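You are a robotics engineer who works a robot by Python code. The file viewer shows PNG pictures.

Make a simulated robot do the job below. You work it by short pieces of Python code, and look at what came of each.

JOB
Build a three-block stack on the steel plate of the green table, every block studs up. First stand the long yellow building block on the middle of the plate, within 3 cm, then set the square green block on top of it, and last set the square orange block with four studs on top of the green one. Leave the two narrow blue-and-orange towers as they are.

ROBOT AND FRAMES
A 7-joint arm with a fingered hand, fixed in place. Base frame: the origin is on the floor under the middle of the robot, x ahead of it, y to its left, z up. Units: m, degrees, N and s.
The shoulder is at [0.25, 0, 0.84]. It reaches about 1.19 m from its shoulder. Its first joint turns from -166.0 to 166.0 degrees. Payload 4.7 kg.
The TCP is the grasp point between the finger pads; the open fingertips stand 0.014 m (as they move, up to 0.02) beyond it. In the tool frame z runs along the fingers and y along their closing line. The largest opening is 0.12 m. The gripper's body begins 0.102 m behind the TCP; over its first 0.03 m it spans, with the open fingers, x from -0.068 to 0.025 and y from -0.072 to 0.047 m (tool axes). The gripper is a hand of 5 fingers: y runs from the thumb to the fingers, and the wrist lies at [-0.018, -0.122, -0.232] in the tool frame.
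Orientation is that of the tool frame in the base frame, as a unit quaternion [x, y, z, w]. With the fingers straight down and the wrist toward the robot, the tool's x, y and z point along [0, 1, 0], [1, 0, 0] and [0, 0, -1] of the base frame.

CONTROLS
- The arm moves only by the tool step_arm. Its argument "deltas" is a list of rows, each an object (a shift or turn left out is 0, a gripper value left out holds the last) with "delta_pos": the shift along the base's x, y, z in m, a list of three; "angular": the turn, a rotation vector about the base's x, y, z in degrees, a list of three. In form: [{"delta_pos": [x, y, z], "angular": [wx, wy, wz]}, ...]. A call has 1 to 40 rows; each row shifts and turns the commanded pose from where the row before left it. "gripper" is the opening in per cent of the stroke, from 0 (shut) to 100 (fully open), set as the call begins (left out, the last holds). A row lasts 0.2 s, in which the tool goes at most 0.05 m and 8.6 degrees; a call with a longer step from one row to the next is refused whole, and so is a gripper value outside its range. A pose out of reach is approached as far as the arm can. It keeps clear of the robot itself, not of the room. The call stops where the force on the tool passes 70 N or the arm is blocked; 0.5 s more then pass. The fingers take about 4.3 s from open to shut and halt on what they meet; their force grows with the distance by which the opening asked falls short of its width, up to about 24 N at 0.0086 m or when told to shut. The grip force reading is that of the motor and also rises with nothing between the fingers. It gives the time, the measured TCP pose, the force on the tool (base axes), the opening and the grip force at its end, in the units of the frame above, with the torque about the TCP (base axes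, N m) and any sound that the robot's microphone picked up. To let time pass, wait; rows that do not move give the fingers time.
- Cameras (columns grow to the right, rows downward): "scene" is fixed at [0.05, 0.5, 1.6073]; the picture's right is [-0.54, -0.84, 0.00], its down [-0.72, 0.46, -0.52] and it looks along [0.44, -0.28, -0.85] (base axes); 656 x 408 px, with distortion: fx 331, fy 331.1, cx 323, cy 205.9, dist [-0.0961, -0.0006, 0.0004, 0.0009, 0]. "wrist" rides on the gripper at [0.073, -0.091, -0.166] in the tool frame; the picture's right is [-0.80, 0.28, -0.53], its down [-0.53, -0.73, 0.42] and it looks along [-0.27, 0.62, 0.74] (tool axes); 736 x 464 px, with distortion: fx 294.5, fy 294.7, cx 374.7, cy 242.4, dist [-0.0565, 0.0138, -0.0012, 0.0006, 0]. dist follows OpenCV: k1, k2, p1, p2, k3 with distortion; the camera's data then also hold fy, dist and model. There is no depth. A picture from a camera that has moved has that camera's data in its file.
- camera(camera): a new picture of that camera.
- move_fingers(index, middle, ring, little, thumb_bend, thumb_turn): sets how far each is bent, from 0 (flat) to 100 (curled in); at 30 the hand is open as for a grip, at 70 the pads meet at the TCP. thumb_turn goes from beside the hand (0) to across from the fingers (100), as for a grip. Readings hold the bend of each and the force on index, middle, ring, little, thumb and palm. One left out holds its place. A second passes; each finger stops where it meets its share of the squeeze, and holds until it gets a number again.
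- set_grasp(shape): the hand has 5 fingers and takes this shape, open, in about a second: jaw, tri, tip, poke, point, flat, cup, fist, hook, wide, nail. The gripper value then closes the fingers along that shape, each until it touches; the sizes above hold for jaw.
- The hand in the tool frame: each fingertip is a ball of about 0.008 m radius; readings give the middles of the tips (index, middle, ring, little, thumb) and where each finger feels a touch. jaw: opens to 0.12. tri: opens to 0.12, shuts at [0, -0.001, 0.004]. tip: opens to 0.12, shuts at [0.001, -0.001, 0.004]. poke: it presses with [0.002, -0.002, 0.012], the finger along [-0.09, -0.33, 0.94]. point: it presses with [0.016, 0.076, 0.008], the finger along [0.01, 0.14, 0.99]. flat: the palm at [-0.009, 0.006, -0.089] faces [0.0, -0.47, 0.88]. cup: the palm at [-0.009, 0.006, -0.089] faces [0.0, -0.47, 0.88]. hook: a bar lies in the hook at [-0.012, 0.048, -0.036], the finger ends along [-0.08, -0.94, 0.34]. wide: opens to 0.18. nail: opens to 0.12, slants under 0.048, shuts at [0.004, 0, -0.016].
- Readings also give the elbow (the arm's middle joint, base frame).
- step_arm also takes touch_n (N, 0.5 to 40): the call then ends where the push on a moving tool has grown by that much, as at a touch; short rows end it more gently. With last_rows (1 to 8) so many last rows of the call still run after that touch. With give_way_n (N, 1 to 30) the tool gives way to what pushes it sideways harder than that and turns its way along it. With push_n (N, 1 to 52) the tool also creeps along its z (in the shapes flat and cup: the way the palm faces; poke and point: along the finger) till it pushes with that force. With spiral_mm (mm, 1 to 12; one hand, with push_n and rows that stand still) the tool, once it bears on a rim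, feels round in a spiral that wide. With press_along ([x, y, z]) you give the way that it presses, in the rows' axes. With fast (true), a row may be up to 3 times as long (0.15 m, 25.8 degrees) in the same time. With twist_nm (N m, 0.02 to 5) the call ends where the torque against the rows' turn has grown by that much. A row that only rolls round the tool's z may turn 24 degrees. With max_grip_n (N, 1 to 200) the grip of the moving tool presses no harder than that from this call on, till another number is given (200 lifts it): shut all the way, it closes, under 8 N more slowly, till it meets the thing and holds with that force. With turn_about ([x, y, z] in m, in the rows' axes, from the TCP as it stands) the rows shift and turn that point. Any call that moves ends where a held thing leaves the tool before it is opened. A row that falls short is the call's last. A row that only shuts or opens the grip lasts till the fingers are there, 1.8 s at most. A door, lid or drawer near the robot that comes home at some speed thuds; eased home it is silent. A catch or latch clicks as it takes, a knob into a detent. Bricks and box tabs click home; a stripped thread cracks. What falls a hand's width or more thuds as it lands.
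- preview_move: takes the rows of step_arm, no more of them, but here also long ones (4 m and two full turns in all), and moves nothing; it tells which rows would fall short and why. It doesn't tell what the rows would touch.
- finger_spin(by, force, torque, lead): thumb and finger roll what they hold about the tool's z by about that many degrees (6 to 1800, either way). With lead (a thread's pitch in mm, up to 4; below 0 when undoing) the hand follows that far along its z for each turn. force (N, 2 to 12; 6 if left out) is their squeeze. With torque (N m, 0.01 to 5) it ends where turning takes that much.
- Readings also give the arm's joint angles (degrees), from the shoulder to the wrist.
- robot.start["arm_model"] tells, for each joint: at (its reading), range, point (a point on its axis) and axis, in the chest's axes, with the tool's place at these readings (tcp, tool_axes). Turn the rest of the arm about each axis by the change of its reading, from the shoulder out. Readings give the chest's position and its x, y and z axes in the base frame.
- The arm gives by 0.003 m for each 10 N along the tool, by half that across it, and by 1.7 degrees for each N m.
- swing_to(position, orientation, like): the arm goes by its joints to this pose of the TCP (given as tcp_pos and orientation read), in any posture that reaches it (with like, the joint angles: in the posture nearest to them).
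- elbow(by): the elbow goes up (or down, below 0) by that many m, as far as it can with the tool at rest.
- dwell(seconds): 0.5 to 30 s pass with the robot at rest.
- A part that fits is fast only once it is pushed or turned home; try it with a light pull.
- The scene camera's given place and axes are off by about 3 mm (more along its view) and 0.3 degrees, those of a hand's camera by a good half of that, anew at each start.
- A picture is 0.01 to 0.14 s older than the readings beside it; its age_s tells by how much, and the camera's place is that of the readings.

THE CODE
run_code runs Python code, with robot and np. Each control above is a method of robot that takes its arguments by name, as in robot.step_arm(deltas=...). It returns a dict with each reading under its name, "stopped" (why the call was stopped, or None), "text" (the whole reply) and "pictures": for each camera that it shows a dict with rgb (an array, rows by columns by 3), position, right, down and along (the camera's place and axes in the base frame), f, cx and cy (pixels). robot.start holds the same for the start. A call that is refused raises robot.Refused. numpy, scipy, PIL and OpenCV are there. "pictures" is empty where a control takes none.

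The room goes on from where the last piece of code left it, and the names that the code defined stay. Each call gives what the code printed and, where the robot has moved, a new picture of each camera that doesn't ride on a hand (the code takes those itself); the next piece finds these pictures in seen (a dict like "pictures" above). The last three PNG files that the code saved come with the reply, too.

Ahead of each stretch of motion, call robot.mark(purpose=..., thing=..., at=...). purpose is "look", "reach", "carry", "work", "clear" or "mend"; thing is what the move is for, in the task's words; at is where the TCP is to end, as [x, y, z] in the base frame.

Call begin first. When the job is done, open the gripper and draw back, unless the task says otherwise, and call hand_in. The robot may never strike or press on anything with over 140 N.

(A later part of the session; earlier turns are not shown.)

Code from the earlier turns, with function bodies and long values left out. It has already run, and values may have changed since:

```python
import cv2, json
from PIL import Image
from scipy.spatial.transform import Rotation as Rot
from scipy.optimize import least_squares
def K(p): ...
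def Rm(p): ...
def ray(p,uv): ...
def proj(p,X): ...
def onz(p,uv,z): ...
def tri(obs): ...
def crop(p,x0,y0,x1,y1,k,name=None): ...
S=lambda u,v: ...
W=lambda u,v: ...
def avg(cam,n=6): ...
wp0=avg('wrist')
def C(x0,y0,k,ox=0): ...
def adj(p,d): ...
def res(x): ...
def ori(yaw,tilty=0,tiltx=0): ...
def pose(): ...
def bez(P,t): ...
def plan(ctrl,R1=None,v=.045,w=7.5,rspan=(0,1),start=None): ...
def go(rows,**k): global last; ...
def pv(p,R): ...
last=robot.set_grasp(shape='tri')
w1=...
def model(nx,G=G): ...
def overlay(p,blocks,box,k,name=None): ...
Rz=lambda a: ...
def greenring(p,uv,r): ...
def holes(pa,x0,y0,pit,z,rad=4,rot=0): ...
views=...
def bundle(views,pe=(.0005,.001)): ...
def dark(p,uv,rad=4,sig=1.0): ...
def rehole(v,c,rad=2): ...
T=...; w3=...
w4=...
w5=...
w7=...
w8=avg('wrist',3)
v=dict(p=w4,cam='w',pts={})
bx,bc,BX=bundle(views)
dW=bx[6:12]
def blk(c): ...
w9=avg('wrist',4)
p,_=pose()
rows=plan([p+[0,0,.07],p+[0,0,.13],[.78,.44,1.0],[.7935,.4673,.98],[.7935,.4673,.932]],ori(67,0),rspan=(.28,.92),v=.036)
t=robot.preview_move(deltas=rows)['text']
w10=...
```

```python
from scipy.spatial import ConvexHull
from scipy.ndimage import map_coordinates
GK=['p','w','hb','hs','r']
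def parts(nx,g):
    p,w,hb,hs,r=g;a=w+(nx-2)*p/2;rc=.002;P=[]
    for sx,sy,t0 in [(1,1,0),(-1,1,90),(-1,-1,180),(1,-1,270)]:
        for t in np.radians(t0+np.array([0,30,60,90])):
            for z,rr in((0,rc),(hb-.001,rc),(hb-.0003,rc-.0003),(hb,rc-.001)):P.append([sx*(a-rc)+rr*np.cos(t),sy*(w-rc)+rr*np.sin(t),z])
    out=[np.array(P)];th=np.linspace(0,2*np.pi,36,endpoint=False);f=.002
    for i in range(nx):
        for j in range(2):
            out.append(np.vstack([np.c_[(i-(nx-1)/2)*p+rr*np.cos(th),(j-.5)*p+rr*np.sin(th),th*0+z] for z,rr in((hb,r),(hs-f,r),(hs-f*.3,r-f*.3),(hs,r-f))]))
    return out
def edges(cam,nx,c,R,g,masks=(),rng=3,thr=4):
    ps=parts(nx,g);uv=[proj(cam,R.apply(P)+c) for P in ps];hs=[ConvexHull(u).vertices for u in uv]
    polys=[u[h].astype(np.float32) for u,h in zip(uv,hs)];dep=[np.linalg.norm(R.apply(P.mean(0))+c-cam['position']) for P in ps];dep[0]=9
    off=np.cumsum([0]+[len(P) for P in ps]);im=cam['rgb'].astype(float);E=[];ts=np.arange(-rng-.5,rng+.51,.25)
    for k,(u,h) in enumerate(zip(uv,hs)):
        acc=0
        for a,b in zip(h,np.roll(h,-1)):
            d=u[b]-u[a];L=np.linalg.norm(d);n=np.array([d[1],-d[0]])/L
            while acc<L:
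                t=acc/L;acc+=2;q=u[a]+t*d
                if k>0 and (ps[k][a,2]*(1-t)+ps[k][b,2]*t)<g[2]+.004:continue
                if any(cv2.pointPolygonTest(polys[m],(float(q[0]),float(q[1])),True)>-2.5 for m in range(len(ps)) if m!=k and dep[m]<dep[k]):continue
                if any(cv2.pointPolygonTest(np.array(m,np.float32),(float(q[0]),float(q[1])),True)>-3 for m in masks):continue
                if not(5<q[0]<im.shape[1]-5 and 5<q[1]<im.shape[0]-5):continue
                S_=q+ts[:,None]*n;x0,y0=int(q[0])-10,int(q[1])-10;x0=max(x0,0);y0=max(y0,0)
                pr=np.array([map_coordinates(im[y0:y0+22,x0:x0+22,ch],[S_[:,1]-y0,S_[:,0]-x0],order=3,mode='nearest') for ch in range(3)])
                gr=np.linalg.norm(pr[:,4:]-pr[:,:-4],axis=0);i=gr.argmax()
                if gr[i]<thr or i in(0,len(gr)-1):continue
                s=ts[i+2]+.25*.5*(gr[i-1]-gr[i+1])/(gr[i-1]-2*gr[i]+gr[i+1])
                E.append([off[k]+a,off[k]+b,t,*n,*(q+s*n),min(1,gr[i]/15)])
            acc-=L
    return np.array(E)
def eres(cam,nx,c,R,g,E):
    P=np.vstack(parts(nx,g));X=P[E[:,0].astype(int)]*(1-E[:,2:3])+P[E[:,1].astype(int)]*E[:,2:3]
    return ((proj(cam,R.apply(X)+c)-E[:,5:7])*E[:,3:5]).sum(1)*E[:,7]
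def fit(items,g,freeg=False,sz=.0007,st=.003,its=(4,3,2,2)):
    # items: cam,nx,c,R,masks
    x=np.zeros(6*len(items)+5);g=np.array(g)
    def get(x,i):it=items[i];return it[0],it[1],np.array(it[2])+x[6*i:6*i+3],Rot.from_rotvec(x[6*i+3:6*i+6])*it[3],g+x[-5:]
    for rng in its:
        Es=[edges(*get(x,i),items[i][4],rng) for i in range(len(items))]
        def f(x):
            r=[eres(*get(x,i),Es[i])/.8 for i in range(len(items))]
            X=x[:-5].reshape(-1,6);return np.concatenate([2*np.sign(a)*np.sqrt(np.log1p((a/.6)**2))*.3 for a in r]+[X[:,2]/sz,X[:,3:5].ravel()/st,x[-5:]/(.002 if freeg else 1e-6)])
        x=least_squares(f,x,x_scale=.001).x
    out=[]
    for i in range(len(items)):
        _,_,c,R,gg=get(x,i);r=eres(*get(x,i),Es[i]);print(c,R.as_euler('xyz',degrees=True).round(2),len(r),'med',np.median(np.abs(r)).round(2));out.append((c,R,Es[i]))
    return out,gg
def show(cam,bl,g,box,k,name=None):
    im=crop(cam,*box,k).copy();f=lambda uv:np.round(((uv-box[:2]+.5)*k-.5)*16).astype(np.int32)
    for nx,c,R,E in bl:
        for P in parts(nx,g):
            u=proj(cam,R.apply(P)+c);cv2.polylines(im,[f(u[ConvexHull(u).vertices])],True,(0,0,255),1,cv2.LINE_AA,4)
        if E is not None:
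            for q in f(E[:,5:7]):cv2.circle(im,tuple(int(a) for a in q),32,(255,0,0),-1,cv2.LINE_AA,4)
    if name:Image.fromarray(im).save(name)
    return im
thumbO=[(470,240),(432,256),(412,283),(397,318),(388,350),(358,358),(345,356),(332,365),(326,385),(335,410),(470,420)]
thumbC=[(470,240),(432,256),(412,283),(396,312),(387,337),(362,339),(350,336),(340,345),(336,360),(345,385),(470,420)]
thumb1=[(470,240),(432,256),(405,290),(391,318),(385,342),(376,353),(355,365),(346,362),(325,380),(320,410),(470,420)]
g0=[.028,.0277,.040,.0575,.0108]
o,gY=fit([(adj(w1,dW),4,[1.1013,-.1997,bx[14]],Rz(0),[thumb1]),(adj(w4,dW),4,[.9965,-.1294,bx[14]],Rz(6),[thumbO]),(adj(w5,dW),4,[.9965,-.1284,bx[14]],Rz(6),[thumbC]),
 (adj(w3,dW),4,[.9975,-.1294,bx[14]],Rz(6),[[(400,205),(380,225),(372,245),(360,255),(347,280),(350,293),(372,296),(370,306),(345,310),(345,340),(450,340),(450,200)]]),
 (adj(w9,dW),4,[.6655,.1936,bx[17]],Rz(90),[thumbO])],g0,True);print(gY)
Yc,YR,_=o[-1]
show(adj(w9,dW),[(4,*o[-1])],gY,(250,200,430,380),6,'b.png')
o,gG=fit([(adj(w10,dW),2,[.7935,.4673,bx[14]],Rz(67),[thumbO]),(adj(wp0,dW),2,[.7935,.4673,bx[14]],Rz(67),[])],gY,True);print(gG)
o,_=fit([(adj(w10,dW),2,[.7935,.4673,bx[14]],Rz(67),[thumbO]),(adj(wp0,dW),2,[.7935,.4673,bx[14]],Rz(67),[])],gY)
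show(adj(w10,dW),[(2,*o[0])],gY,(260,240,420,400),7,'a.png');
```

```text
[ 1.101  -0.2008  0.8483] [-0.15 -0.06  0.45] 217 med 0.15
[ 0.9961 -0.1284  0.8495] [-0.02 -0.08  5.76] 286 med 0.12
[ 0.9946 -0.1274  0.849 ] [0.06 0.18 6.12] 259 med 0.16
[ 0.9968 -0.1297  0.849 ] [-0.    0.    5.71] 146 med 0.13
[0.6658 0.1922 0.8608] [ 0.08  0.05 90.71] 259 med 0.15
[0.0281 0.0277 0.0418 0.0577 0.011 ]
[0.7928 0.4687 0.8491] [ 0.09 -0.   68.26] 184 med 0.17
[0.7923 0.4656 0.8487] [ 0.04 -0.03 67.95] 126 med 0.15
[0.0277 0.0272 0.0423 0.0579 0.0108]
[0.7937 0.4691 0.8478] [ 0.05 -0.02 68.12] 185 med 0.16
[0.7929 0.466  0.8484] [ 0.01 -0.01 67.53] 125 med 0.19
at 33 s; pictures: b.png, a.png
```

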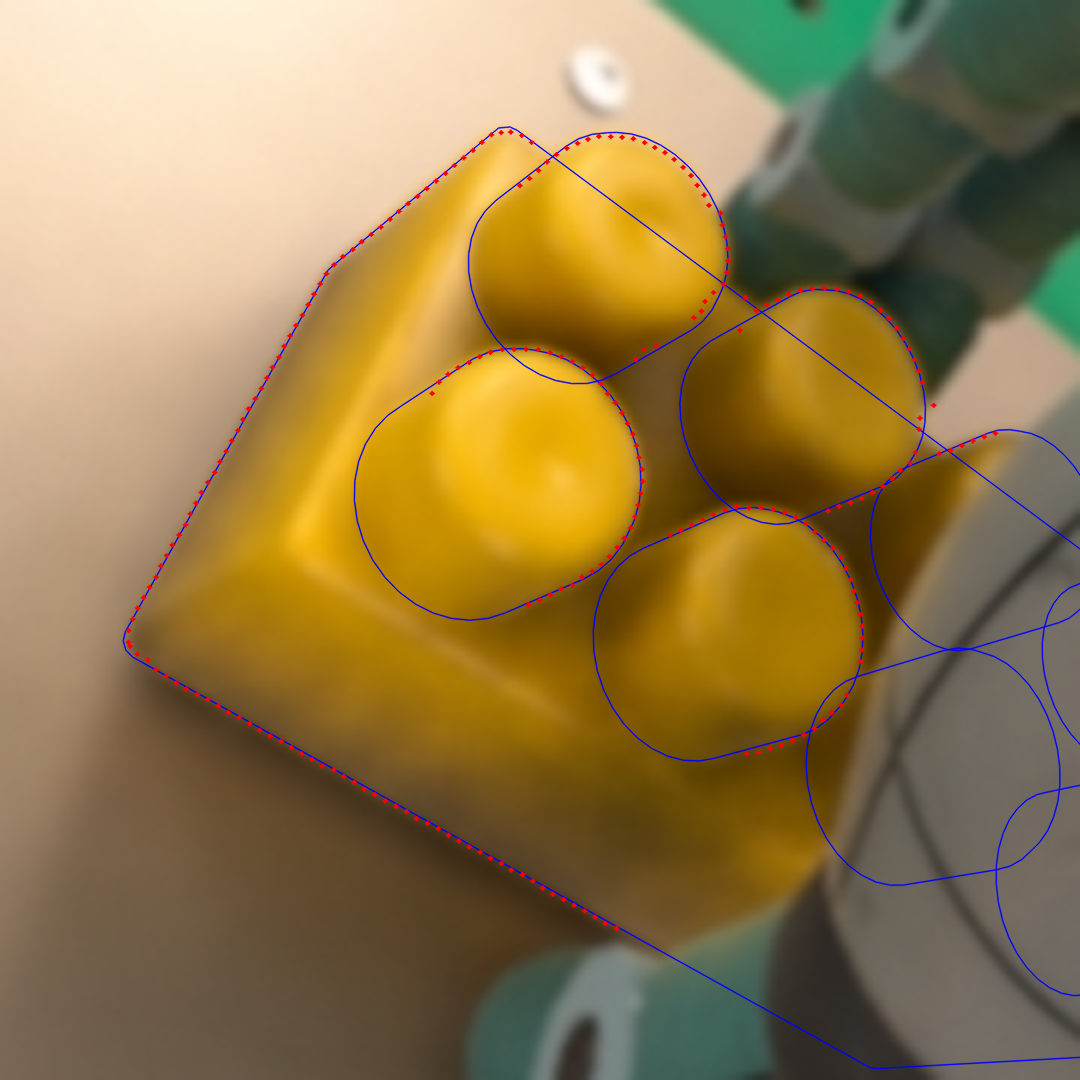

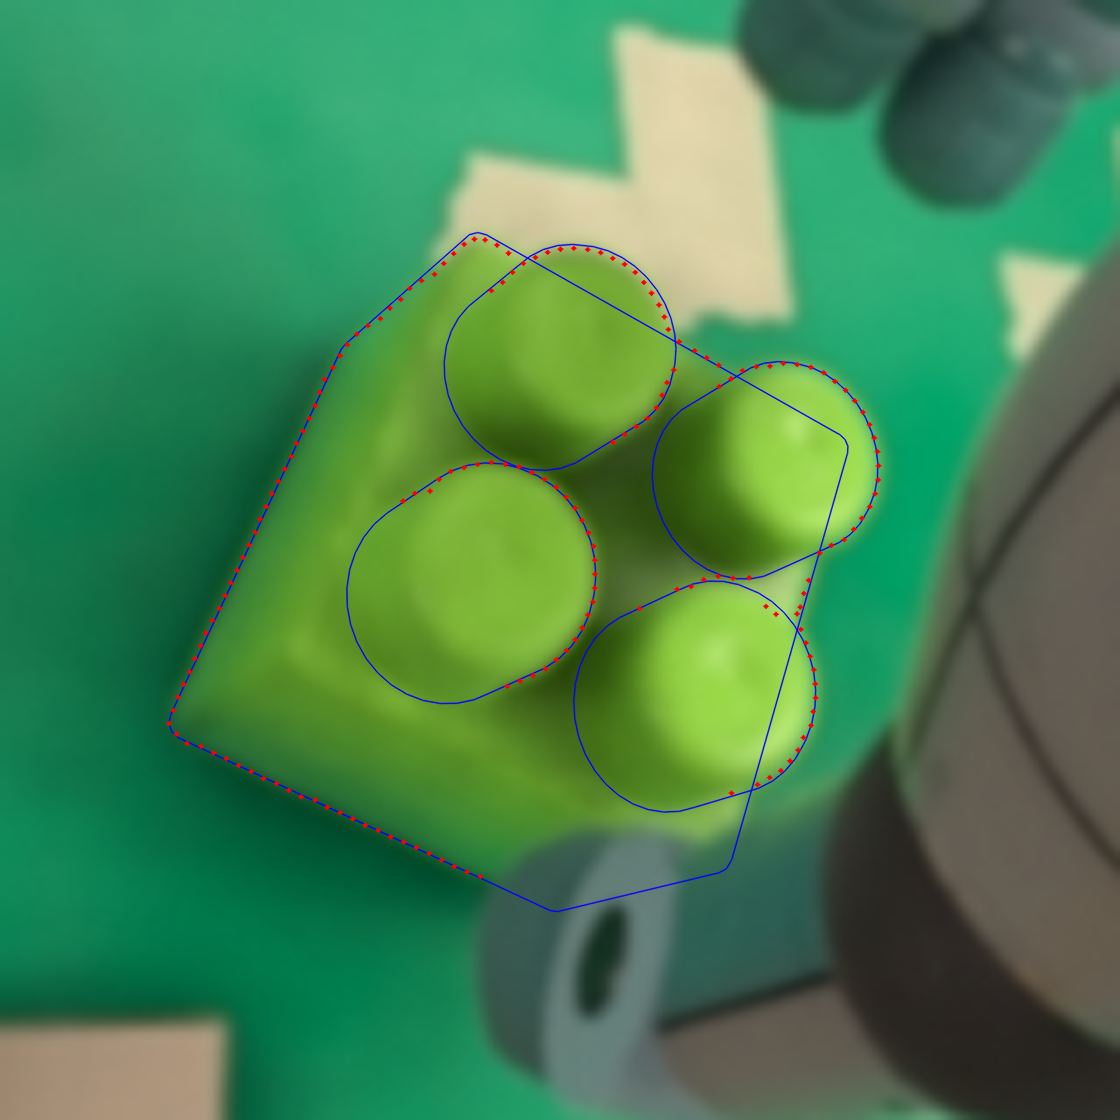

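```python
robot.mark(purpose='reach',thing='square green block',at=[.7937,.469,.876])
go(plan([[.7937,.469,.876]],ori(68,0),v=.018),gripper=60)
if not last['stopped'] and max(last['finger forces'])<1:
    go([{}],gripper=0)
    w11=avg('wrist',4);r11=last
    o,_=fit([(adj(w11,dW),2,[.7935,.4685,bx[14]],Rz(68),[thumbC])],gY)
    show(adj(w11,dW),[(2,*o[0])],gY,(270,220,420,370),7,'a.png')
    p,R=T(r11);gc=R.inv().apply(o[0][0]-p);gR=R.inv()*o[0][1];print(gc)
```

```text
time: 34.0
tcp_pos: [0.7933, 0.4691, 0.8754]
orientation: [0.191, 0.982, 0.0, -0.002]
force: [0.6, 0.1, 0.2]
moment: [0.01, 0.0, 0.01]
finger_gap: 0.0709
grasp_force: 0.0
shape: tri
bend: [46.0, 46.0, 95.0, 96.0, 47.0, 99.0]
finger forces: [0.0, 0.0, 0.0, 0.1, 0.0, 0.0]
fingertips: [[0.0097, 0.0431, 0.0051], [-0.0092, 0.0447, 0.006], [-0.0292, -0.0078, -0.0656], [-0.0431, -0.0101, -0.0735], [0.0002, -0.0449, 0.003]]
joint angles: [-34.1, 11.1, 21.6, 83.5, 34.2, 36.9, -56.7]
elbow: [0.4253, 0.1179, 1.2621]
joints allow a turn about the tool's z of: [20.0, -120.0]
chest position: [0.2505, -0.0005, 0.8407]
chest axes: [[1.0, 0.0, -0.0001], [0.0, 1.0, -0.0001], [0.0001, 0.0001, 1.0]]
time: 35.9
tcp_pos: [0.7934, 0.4692, 0.8751]
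orientation: [0.192, 0.981, 0.0, -0.002]
force: [0.1, 0.1, 0.2]
mean force: [0.16, 0.0, -0.15]
moment: [-0.01, -0.03, 0.01]
finger_gap: 0.0479
grasp_force: 23.9
shape: tri
bend: [54.0, 54.0, 100.0, 100.0, 55.0, 100.0]
finger forces: [11.8, 11.0, 0.0, 0.0, 22.9, 0.1]
fingertips: [[0.0098, 0.0329, 0.0054], [-0.0113, 0.0328, 0.0047], [-0.0291, -0.0077, -0.0741], [-0.0431, -0.0084, -0.0803], [0.0001, -0.0351, 0.0026]]
touch: [[0.0098, 0.027, 0.0049], [-0.0109, 0.0271, 0.004], -, -, [-0.0005, -0.0278, 0.002]]
joint angles: [-34.1, 11.1, 21.6, 83.5, 34.3, 36.9, -56.8]
elbow: [0.4253, 0.1179, 1.2621]
joints allow a turn about the tool's z of: [20.0, -120.0]
chest position: [0.2505, -0.0005, 0.8407]
chest axes: [[1.0, 0.0, -0.0001], [0.0, 1.0, -0.0001], [0.0001, 0.0001, 1.0]]
[0.7943 0.4679 0.8487] [-0.07 -0.01 67.79] 156 med 0.14
[-0.0014 -0.0008  0.0264]
at 36 s; pictures: scene, a.png
```

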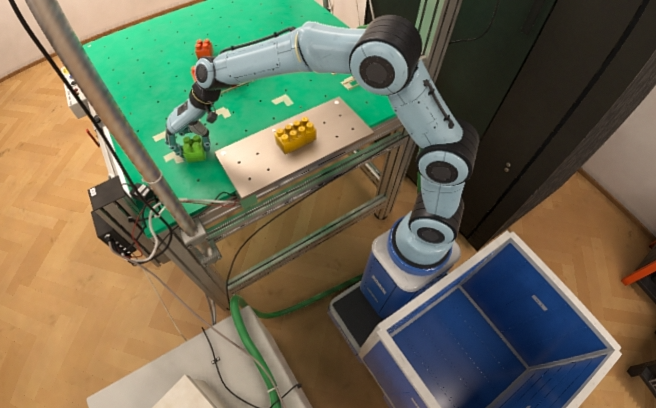

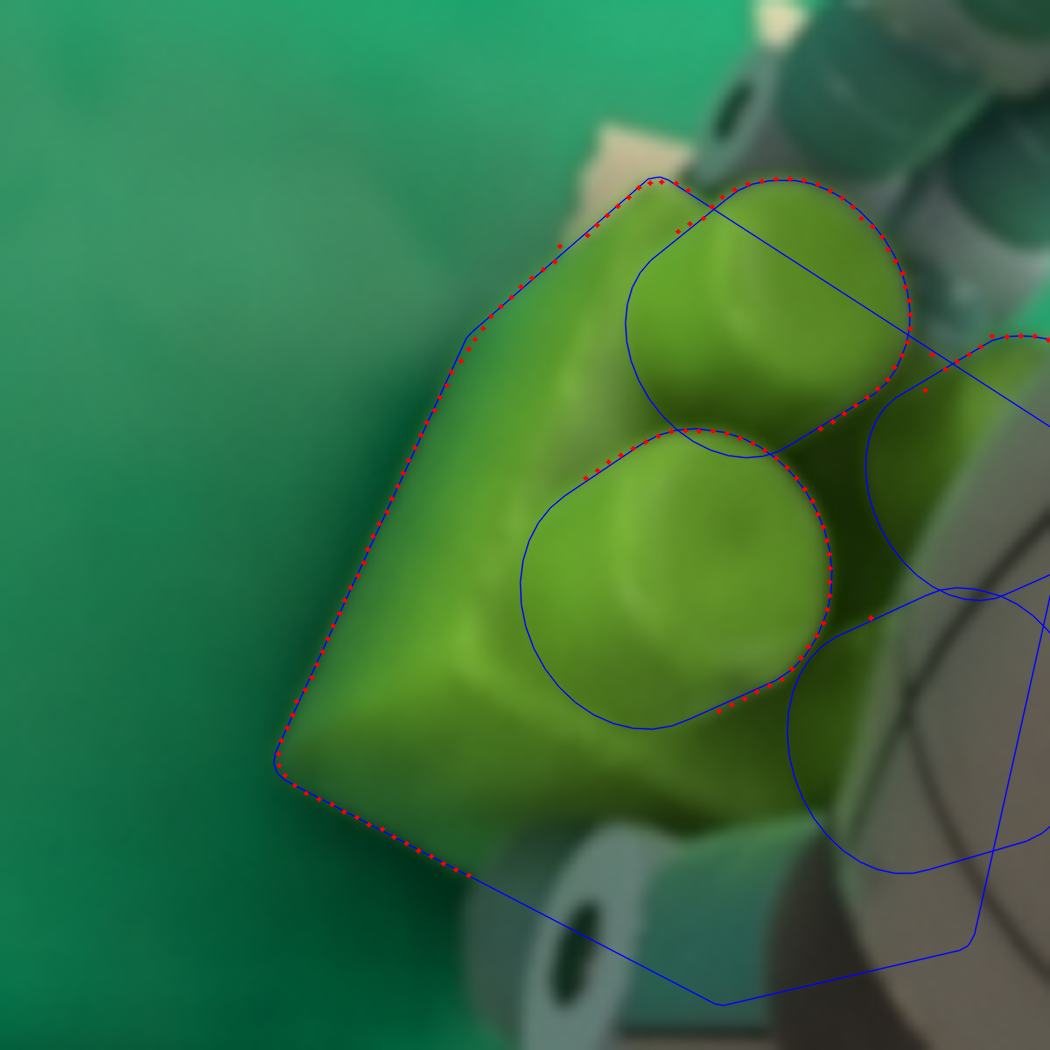

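```python
def tcp_for(c,Rb,gc,gR): Rt=Rb*gR.inv();return np.array(c)-Rt.apply(gc),Rt
pt,Rt=tcp_for(Yc+[0,0,.0577+.008],Rz(.7),gc,gR);print(pt,Rt.as_quat())
robot.mark(purpose='carry',thing='square green block',at=[float(pt[0]),float(pt[1]),.929])
p,_=pose()
rows=plan([p+[0,0,.10],p+[-.02,-.04,.14],pt+[0.01,.02,.06],pt+[0,0,.04],pt],Rt,rspan=(.12,.85),v=.03)
t=robot.preview_move(deltas=rows)['text'];print(len(rows),t)
if t.startswith('every'):
    go(rows)
    w12=avg('wrist');r12=last;cam=adj(w12,dW);p,R=T(r12)
    def sil(cam,nx,c,R,g=None):
        out=[]
        for P in parts(nx,gY):
            u=proj(cam,R.apply(P)+c);out.append(u[ConvexHull(u).vertices])
        return out
    og,_=fit([(cam,2,R.apply(gc)+p,R*gR,[thumbC])],gY,st=.02)
    oy,_=fit([(cam,4,Yc,YR,[thumbC]+sil(cam,2,*og[0][:2]))],gY)
    show(cam,[(2,*og[0]),(4,*oy[0])],gY,(250,220,420,390),7,'a.png')
```

```text
[0.6667 0.1935 0.9529] [ 0.7024  0.7118  0.0014 -0.0022]
18 every row is in reach
fingertips at the last pose, as now bent (base frame): [[0.699, 0.204, 0.948], [0.699, 0.183, 0.949], [0.659, 0.164, 1.028], [0.658, 0.15, 1.034], [0.631, 0.192, 0.95]]
time: 39.9
tcp_pos: [0.6661, 0.1924, 0.953]
orientation: [0.702, 0.713, 0.001, -0.002]
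force: [-0.3, -0.5, -0.7]
moment: [0.01, -0.01, 0.01]
finger_gap: 0.047
grasp_force: 24.3
shape: tri
bend: [54.0, 54.0, 100.0, 100.0, 55.0, 100.0]
finger forces: [11.4, 11.1, 0.0, 0.1, 22.6, 0.1]
fingertips: [[0.0098, 0.0329, 0.0054], [-0.0095, 0.0322, 0.0051], [-0.0306, -0.0053, -0.0767], [-0.0437, -0.0067, -0.0842], [0.0001, -0.0351, 0.0026]]
touch: [[0.0099, 0.0274, 0.0044], [-0.0098, 0.0277, 0.0052], -, -, [0.0001, -0.0275, 0.0031]]
joint angles: [-30.4, -25.0, 21.4, 115.4, -28.1, 38.4, 47.1]
elbow: [0.1834, -0.0397, 1.3072]
joints allow a turn about the tool's z of: [140.0, -10.0]
chest position: [0.2505, -0.0006, 0.8407]
chest axes: [[1.0, 0.0, -0.0001], [0.0, 1.0, 0.0], [0.0001, 0.0, 1.0]]
[0.6647 0.1927 0.9263] [-0.47  0.05  0.44] 150 med 0.16
[0.6657 0.1934 0.8597] [ 0.01  0.18 90.83] 147 med 0.2
at 40 s; pictures: scene, a.png
```

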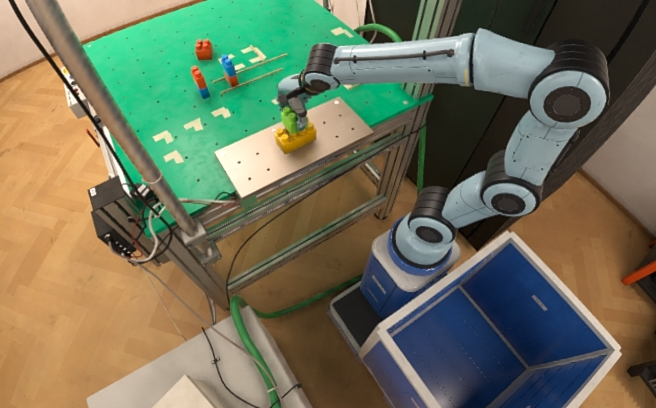

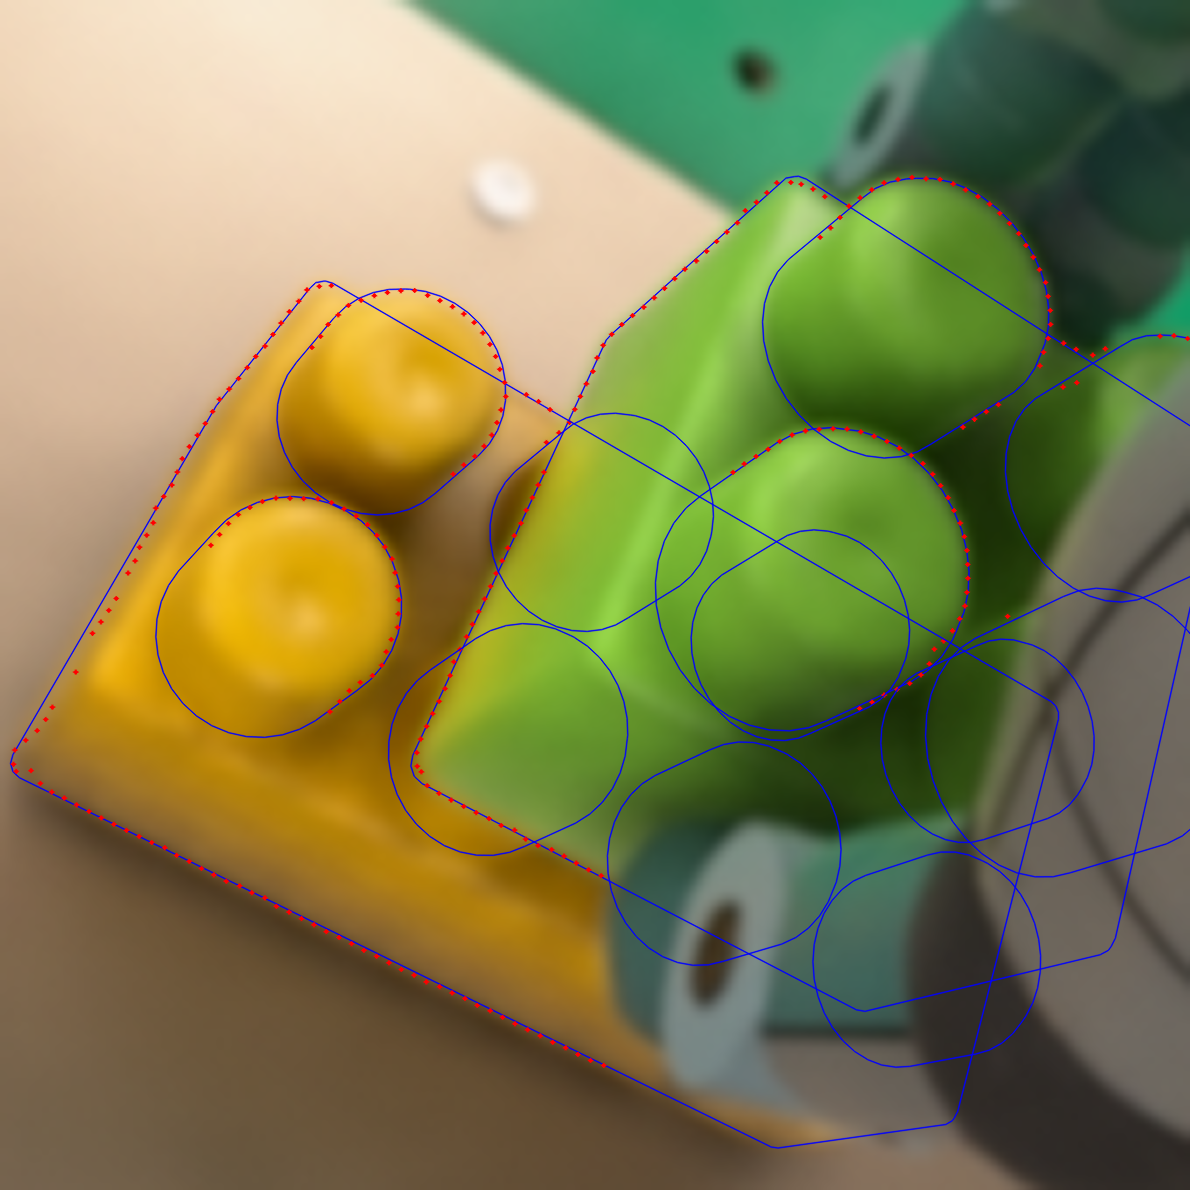

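```python
rows=[{'delta_pos':[.0008,.0006,-.002],'angular':[0,0,.3]}]+[{'delta_pos':[0,0,-.0022]}]*11
go(rows,touch_n=5)
def look2(name='a.png'):
    global wl,og,oy
    wl=avg('wrist',4);cam=adj(wl,dW);p,R=pose()
    og,_=fit([(cam,2,R.apply(gc)+p,R*gR,[thumbC])],gY,st=.02,sz=.002)
    oy,_=fit([(cam,4,Yc,YR,[thumbC]+sil(cam,2,*og[0][:2]))],gY)
    show(cam,[(2,*og[0]),(4,*oy[0])],gY,(250,210,420,380),7,name);print('rel',og[0][0]-oy[0][0])
look2()
```

```text
time: 42.7
tcp_pos: [0.6667, 0.1944, 0.9296]
orientation: [0.699, 0.715, 0.002, -0.002]
force: [-0.6, 0.3, 3.3]
moment: [-0.01, -0.03, 0.01]
finger_gap: 0.0465
grasp_force: 23.4
shape: tri
bend: [54.0, 54.0, 100.0, 100.0, 55.0, 100.0]
finger forces: [11.1, 11.3, 0.0, 0.0, 23.1, 0.0]
fingertips: [[0.0111, 0.0327, 0.005], [-0.0108, 0.0322, 0.0052], [-0.0295, -0.0051, -0.078], [-0.0437, -0.0067, -0.0842], [0.0001, -0.0351, 0.0026]]
touch: [[0.0111, 0.0272, 0.0046], [-0.0099, 0.0262, 0.0047], -, -, [-0.0001, -0.0279, 0.0026]]
joint angles: [-30.2, -25.0, 23.2, 116.7, -29.8, 35.2, 48.9]
elbow: [0.1872, -0.0349, 1.306]
joints allow a turn about the tool's z of: [140.0, -10.0]
chest position: [0.2504, -0.0006, 0.8407]
chest axes: [[1.0, 0.0, 0.0], [0.0, 1.0, 0.0], [0.0, 0.0, 1.0]]
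[0.6674 0.1922 0.9036] [-0.21  0.18  1.06] 139 med 0.17
[0.6677 0.1919 0.8603] [ 0.08  0.04 91.09] 128 med 0.13
rel [-0.0003  0.0003  0.0434]
at 43 s; pictures: scene, a.png
```

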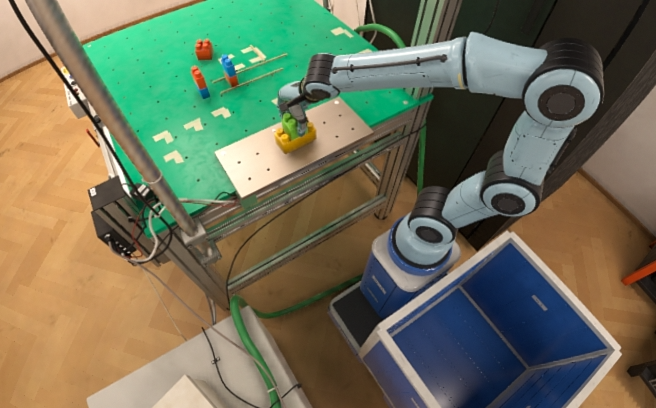

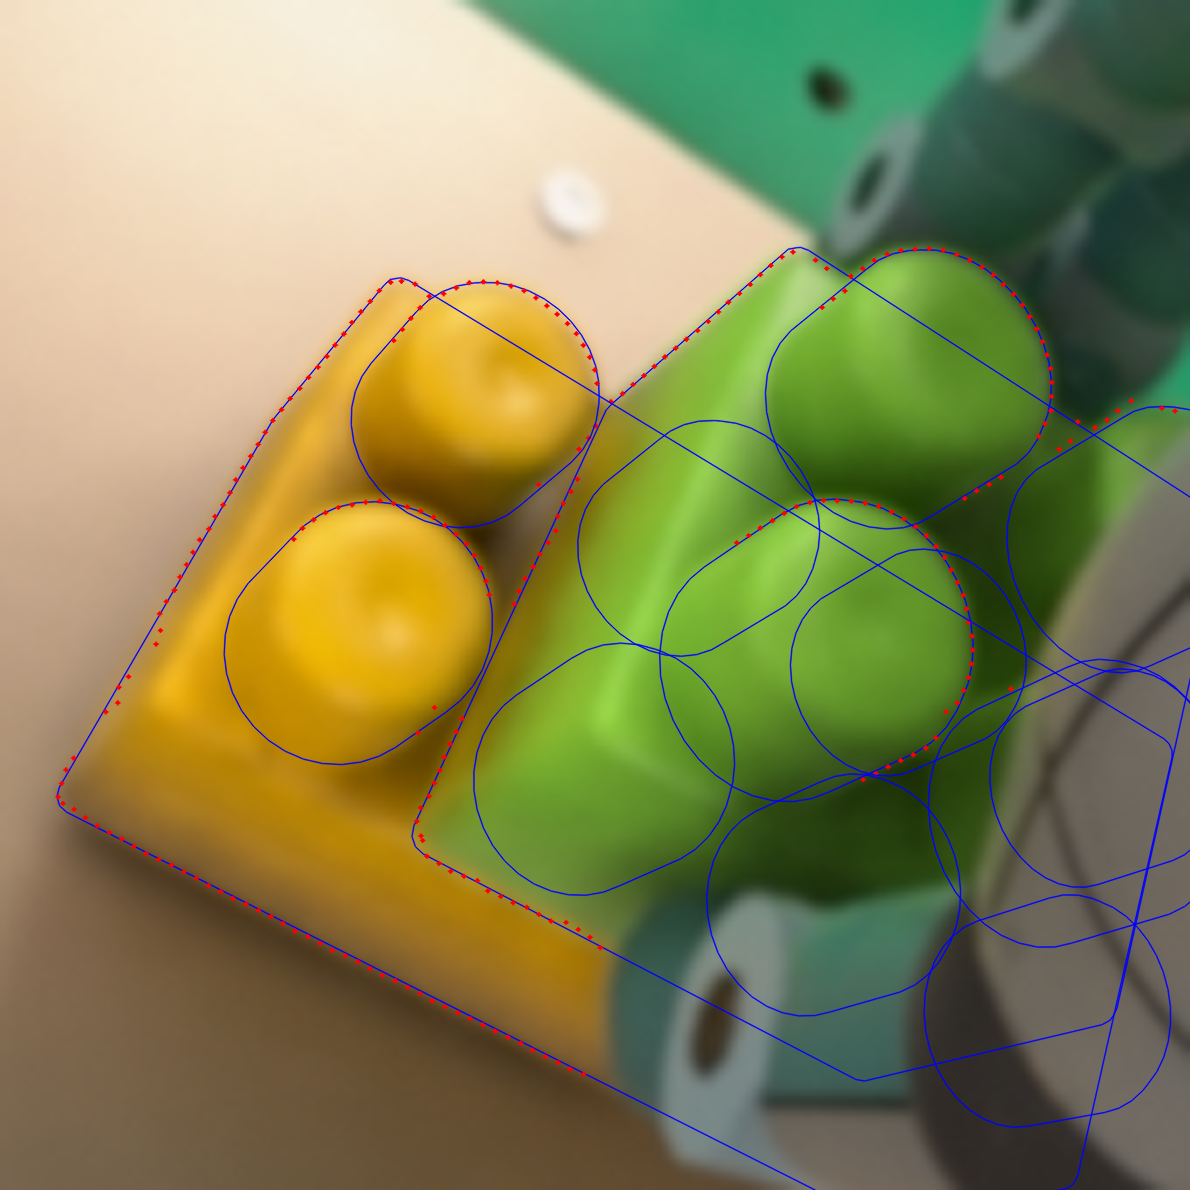

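```python
robot.mark(purpose='work',thing='square green block',at=[.6667,.1944,.928])
go([{}]*6,push_n=15)
look2()
```

```text
time: 44.2
tcp_pos: [0.6678, 0.1938, 0.9285]
orientation: [0.698, 0.716, 0.003, -0.001]
force: [-0.7, -0.9, 15.5]
mean force: [-1.36, -0.88, 11.35]
moment: [-0.01, 0.02, -0.05]
finger_gap: 0.0467
grasp_force: 23.7
shape: tri
bend: [54.0, 54.0, 100.0, 100.0, 55.0, 100.0]
finger forces: [11.3, 11.7, 0.1, 0.0, 24.7, 0.0]
fingertips: [[0.0105, 0.0328, 0.005], [-0.0108, 0.0322, 0.0052], [-0.0295, -0.0051, -0.078], [-0.0437, -0.0067, -0.0842], [0.0001, -0.0351, 0.0026]]
touch: [[0.01, 0.0269, 0.0058], [-0.0108, 0.0268, 0.0048], -, -, [-0.0001, -0.0292, 0.0033]]
joint angles: [-30.1, -25.1, 23.4, 116.9, -30.0, 34.8, 49.2]
elbow: [0.192, -0.0346, 1.3064]
joints allow a turn about the tool's z of: [140.0, -10.0]
chest position: [0.2502, -0.0007, 0.8408]
chest axes: [[1.0, 0.0001, 0.0003], [-0.0001, 1.0, 0.0001], [-0.0003, -0.0001, 1.0]]
[0.6669 0.1933 0.9022] [-0.13  0.16  1.16] 139 med 0.18
[0.6671 0.1931 0.8601] [ 0.07  0.05 91.25] 129 med 0.14
rel [-0.0002  0.0003  0.042 ]
at 44 s; pictures: scene, a.png
```

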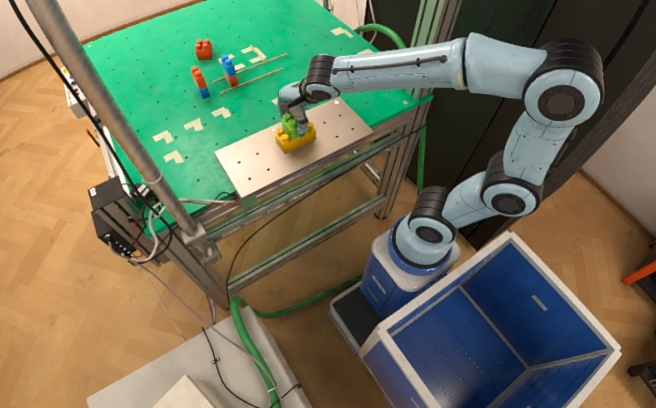

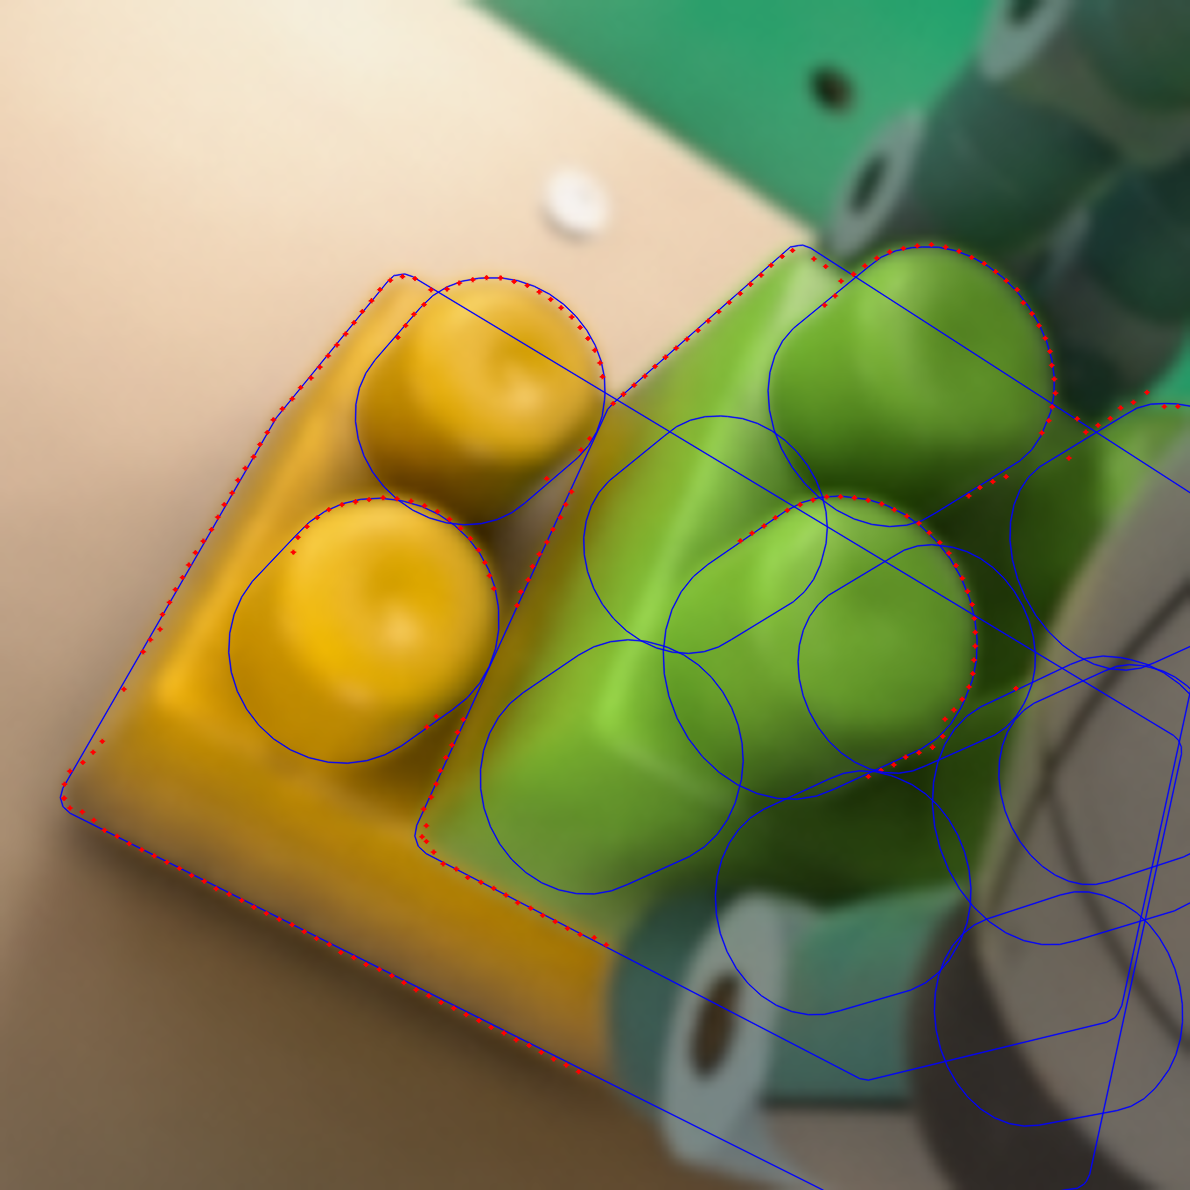

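```python
go([{'delta_pos':[0,0,-.001]}]*3)
look2('b.png')
fz=last['force'][2];up=fz*.0003+.004
go([{'delta_pos':[0,0,up/5]}]*5)
look2()
```

```text
time: 45.1
tcp_pos: [0.668, 0.194, 0.9282]
orientation: [0.698, 0.716, 0.003, -0.001]
force: [-3.2, -1.7, 18.7]
moment: [-0.03, 0.1, -0.01]
finger_gap: 0.0468
grasp_force: 23.9
shape: tri
bend: [54.0, 54.0, 100.0, 100.0, 55.0, 100.0]
finger forces: [11.0, 11.7, 0.0, 0.0, 25.5, 0.1]
fingertips: [[0.0105, 0.0328, 0.005], [-0.0109, 0.032, 0.0052], [-0.0295, -0.0051, -0.078], [-0.0437, -0.0067, -0.0842], [0.0001, -0.0351, 0.0026]]
touch: [[0.0106, 0.027, 0.0045], [-0.0112, 0.0278, 0.0042], -, -, [-0.0003, -0.03, 0.0032]]
joint angles: [-30.1, -25.0, 23.5, 116.9, -30.1, 34.7, 49.2]
elbow: [0.192, -0.0346, 1.3064]
joints allow a turn about the tool's z of: [140.0, -10.0]
chest position: [0.2501, -0.0007, 0.8408]
chest axes: [[1.0, 0.0, 0.0004], [0.0, 1.0, 0.0002], [-0.0004, -0.0002, 1.0]]
[0.667  0.1934 0.9022] [-0.14  0.16  1.11] 143 med 0.17
[0.6672 0.1931 0.8601] [ 0.06  0.04 91.08] 132 med 0.17
rel [-0.0001  0.0003  0.0421]
time: 46.5
tcp_pos: [0.6672, 0.1935, 0.9292]
orientation: [0.698, 0.716, 0.002, -0.002]
force: [0.5, -0.1, 2.5]
moment: [0.01, -0.04, 0.01]
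finger_gap: 0.0466
grasp_force: 24.2
shape: tri
bend: [54.0, 54.0, 100.0, 100.0, 55.0, 100.0]
finger forces: [11.7, 11.7, 0.0, 0.0, 22.4, 0.0]
fingertips: [[0.0107, 0.0329, 0.005], [-0.0107, 0.033, 0.0048], [-0.0295, -0.0051, -0.078], [-0.0437, -0.0067, -0.0842], [0.0001, -0.0351, 0.0026]]
touch: [[0.0105, 0.0273, 0.0051], [-0.0103, 0.027, 0.0046], -, -, [-0.0003, -0.0274, 0.0029]]
joint angles: [-30.2, -25.1, 23.4, 116.8, -29.9, 35.1, 49.1]
elbow: [0.1899, -0.0346, 1.3045]
joints allow a turn about the tool's z of: [140.0, -10.0]
chest position: [0.2505, -0.0006, 0.8407]
chest axes: [[1.0, 0.0, 0.0], [0.0, 1.0, 0.0], [0.0, 0.0, 1.0]]
[0.6671 0.1925 0.9025] [-0.12  0.1   0.98] 140 med 0.18
[0.6674 0.1922 0.8602] [ 0.07  0.03 91.1 ] 130 med 0.14
rel [-0.0003  0.0003  0.0422]
at 47 s; pictures: scene, b.png, a.png
```

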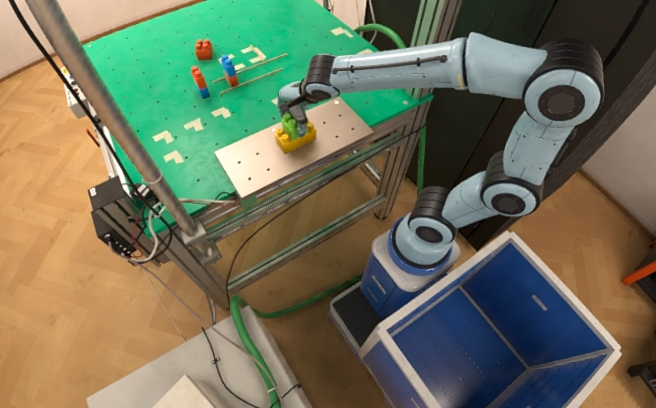

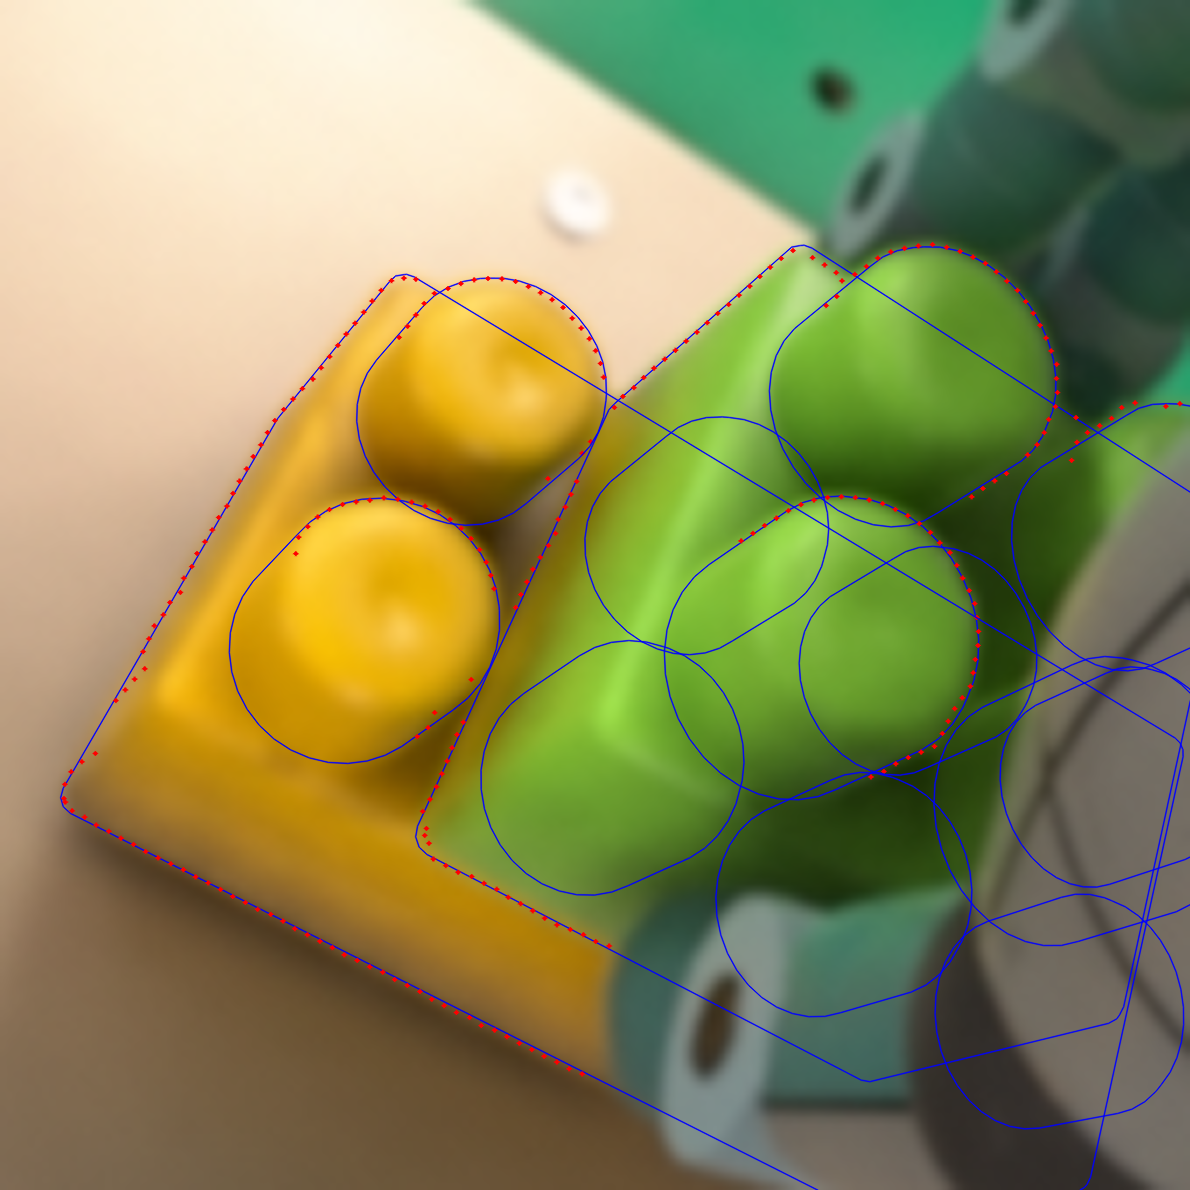

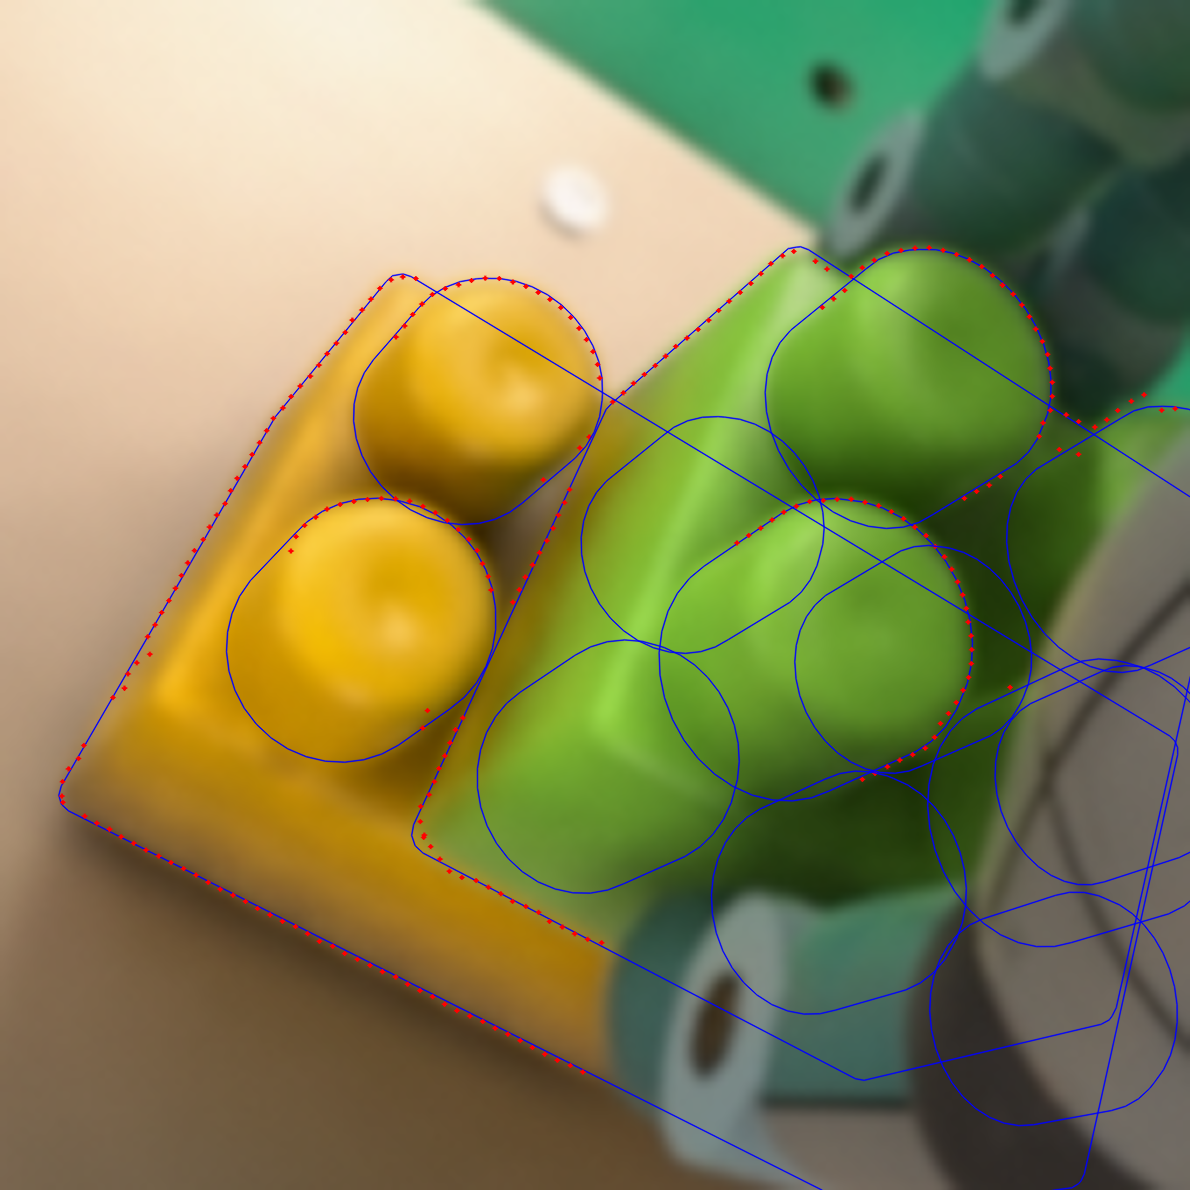

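```python
go([{'delta_pos':[0,0,.00175]}]*3)
def look2(name='a.png',sz=.003):
    global wl,og,oy
    wl=avg('wrist',4);cam=adj(wl,dW);p,R=pose()
    og,_=fit([(cam,2,R.apply(gc)+p,R*gR,[thumbC])],gY,st=.02,sz=.002)
    oy,_=fit([(cam,4,Yc,YR,[thumbC]+sil(cam,2,*og[0][:2]))],gY,sz=sz)
    show(cam,[(2,*og[0]),(4,*oy[0])],gY,(250,210,420,380),7,name);print('rel',og[0][0]-oy[0][0])
Yc,YR,_=oy[0]
look2()
```

```text
time: 47.7
tcp_pos: [0.6677, 0.1935, 0.9313]
orientation: [0.698, 0.716, 0.001, -0.002]
force: [-0.4, -0.8, -0.6]
moment: [0.02, 0.01, 0.01]
finger_gap: 0.0462
grasp_force: 24.3
shape: tri
bend: [54.0, 54.0, 100.0, 100.0, 55.0, 100.0]
finger forces: [10.9, 11.5, 0.0, 0.0, 22.2, 0.0]
fingertips: [[0.011, 0.0326, 0.0051], [-0.0107, 0.033, 0.0048], [-0.0295, -0.0051, -0.078], [-0.0437, -0.0067, -0.0842], [0.0001, -0.0351, 0.0026]]
touch: [[0.0115, 0.0274, 0.005], [-0.0098, 0.0271, 0.0048], -, -, [0.0006, -0.029, 0.0031]]
joint angles: [-30.2, -25.0, 23.0, 116.5, -29.4, 35.6, 48.4]
elbow: [0.192, -0.0338, 1.3033]
joints allow a turn about the tool's z of: [140.0, -10.0]
chest position: [0.2505, -0.0006, 0.8407]
chest axes: [[1.0, 0.0, -0.0001], [0.0, 1.0, 0.0], [0.0001, 0.0, 1.0]]
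[0.6662 0.193  0.9062] [-0.02  0.39  1.14] 143 med 0.16
[0.6661 0.1928 0.8639] [ 0.18  0.01 91.  ] 126 med 0.13
rel [0.0001 0.0002 0.0424]
at 48 s; pictures: scene, a.png
```

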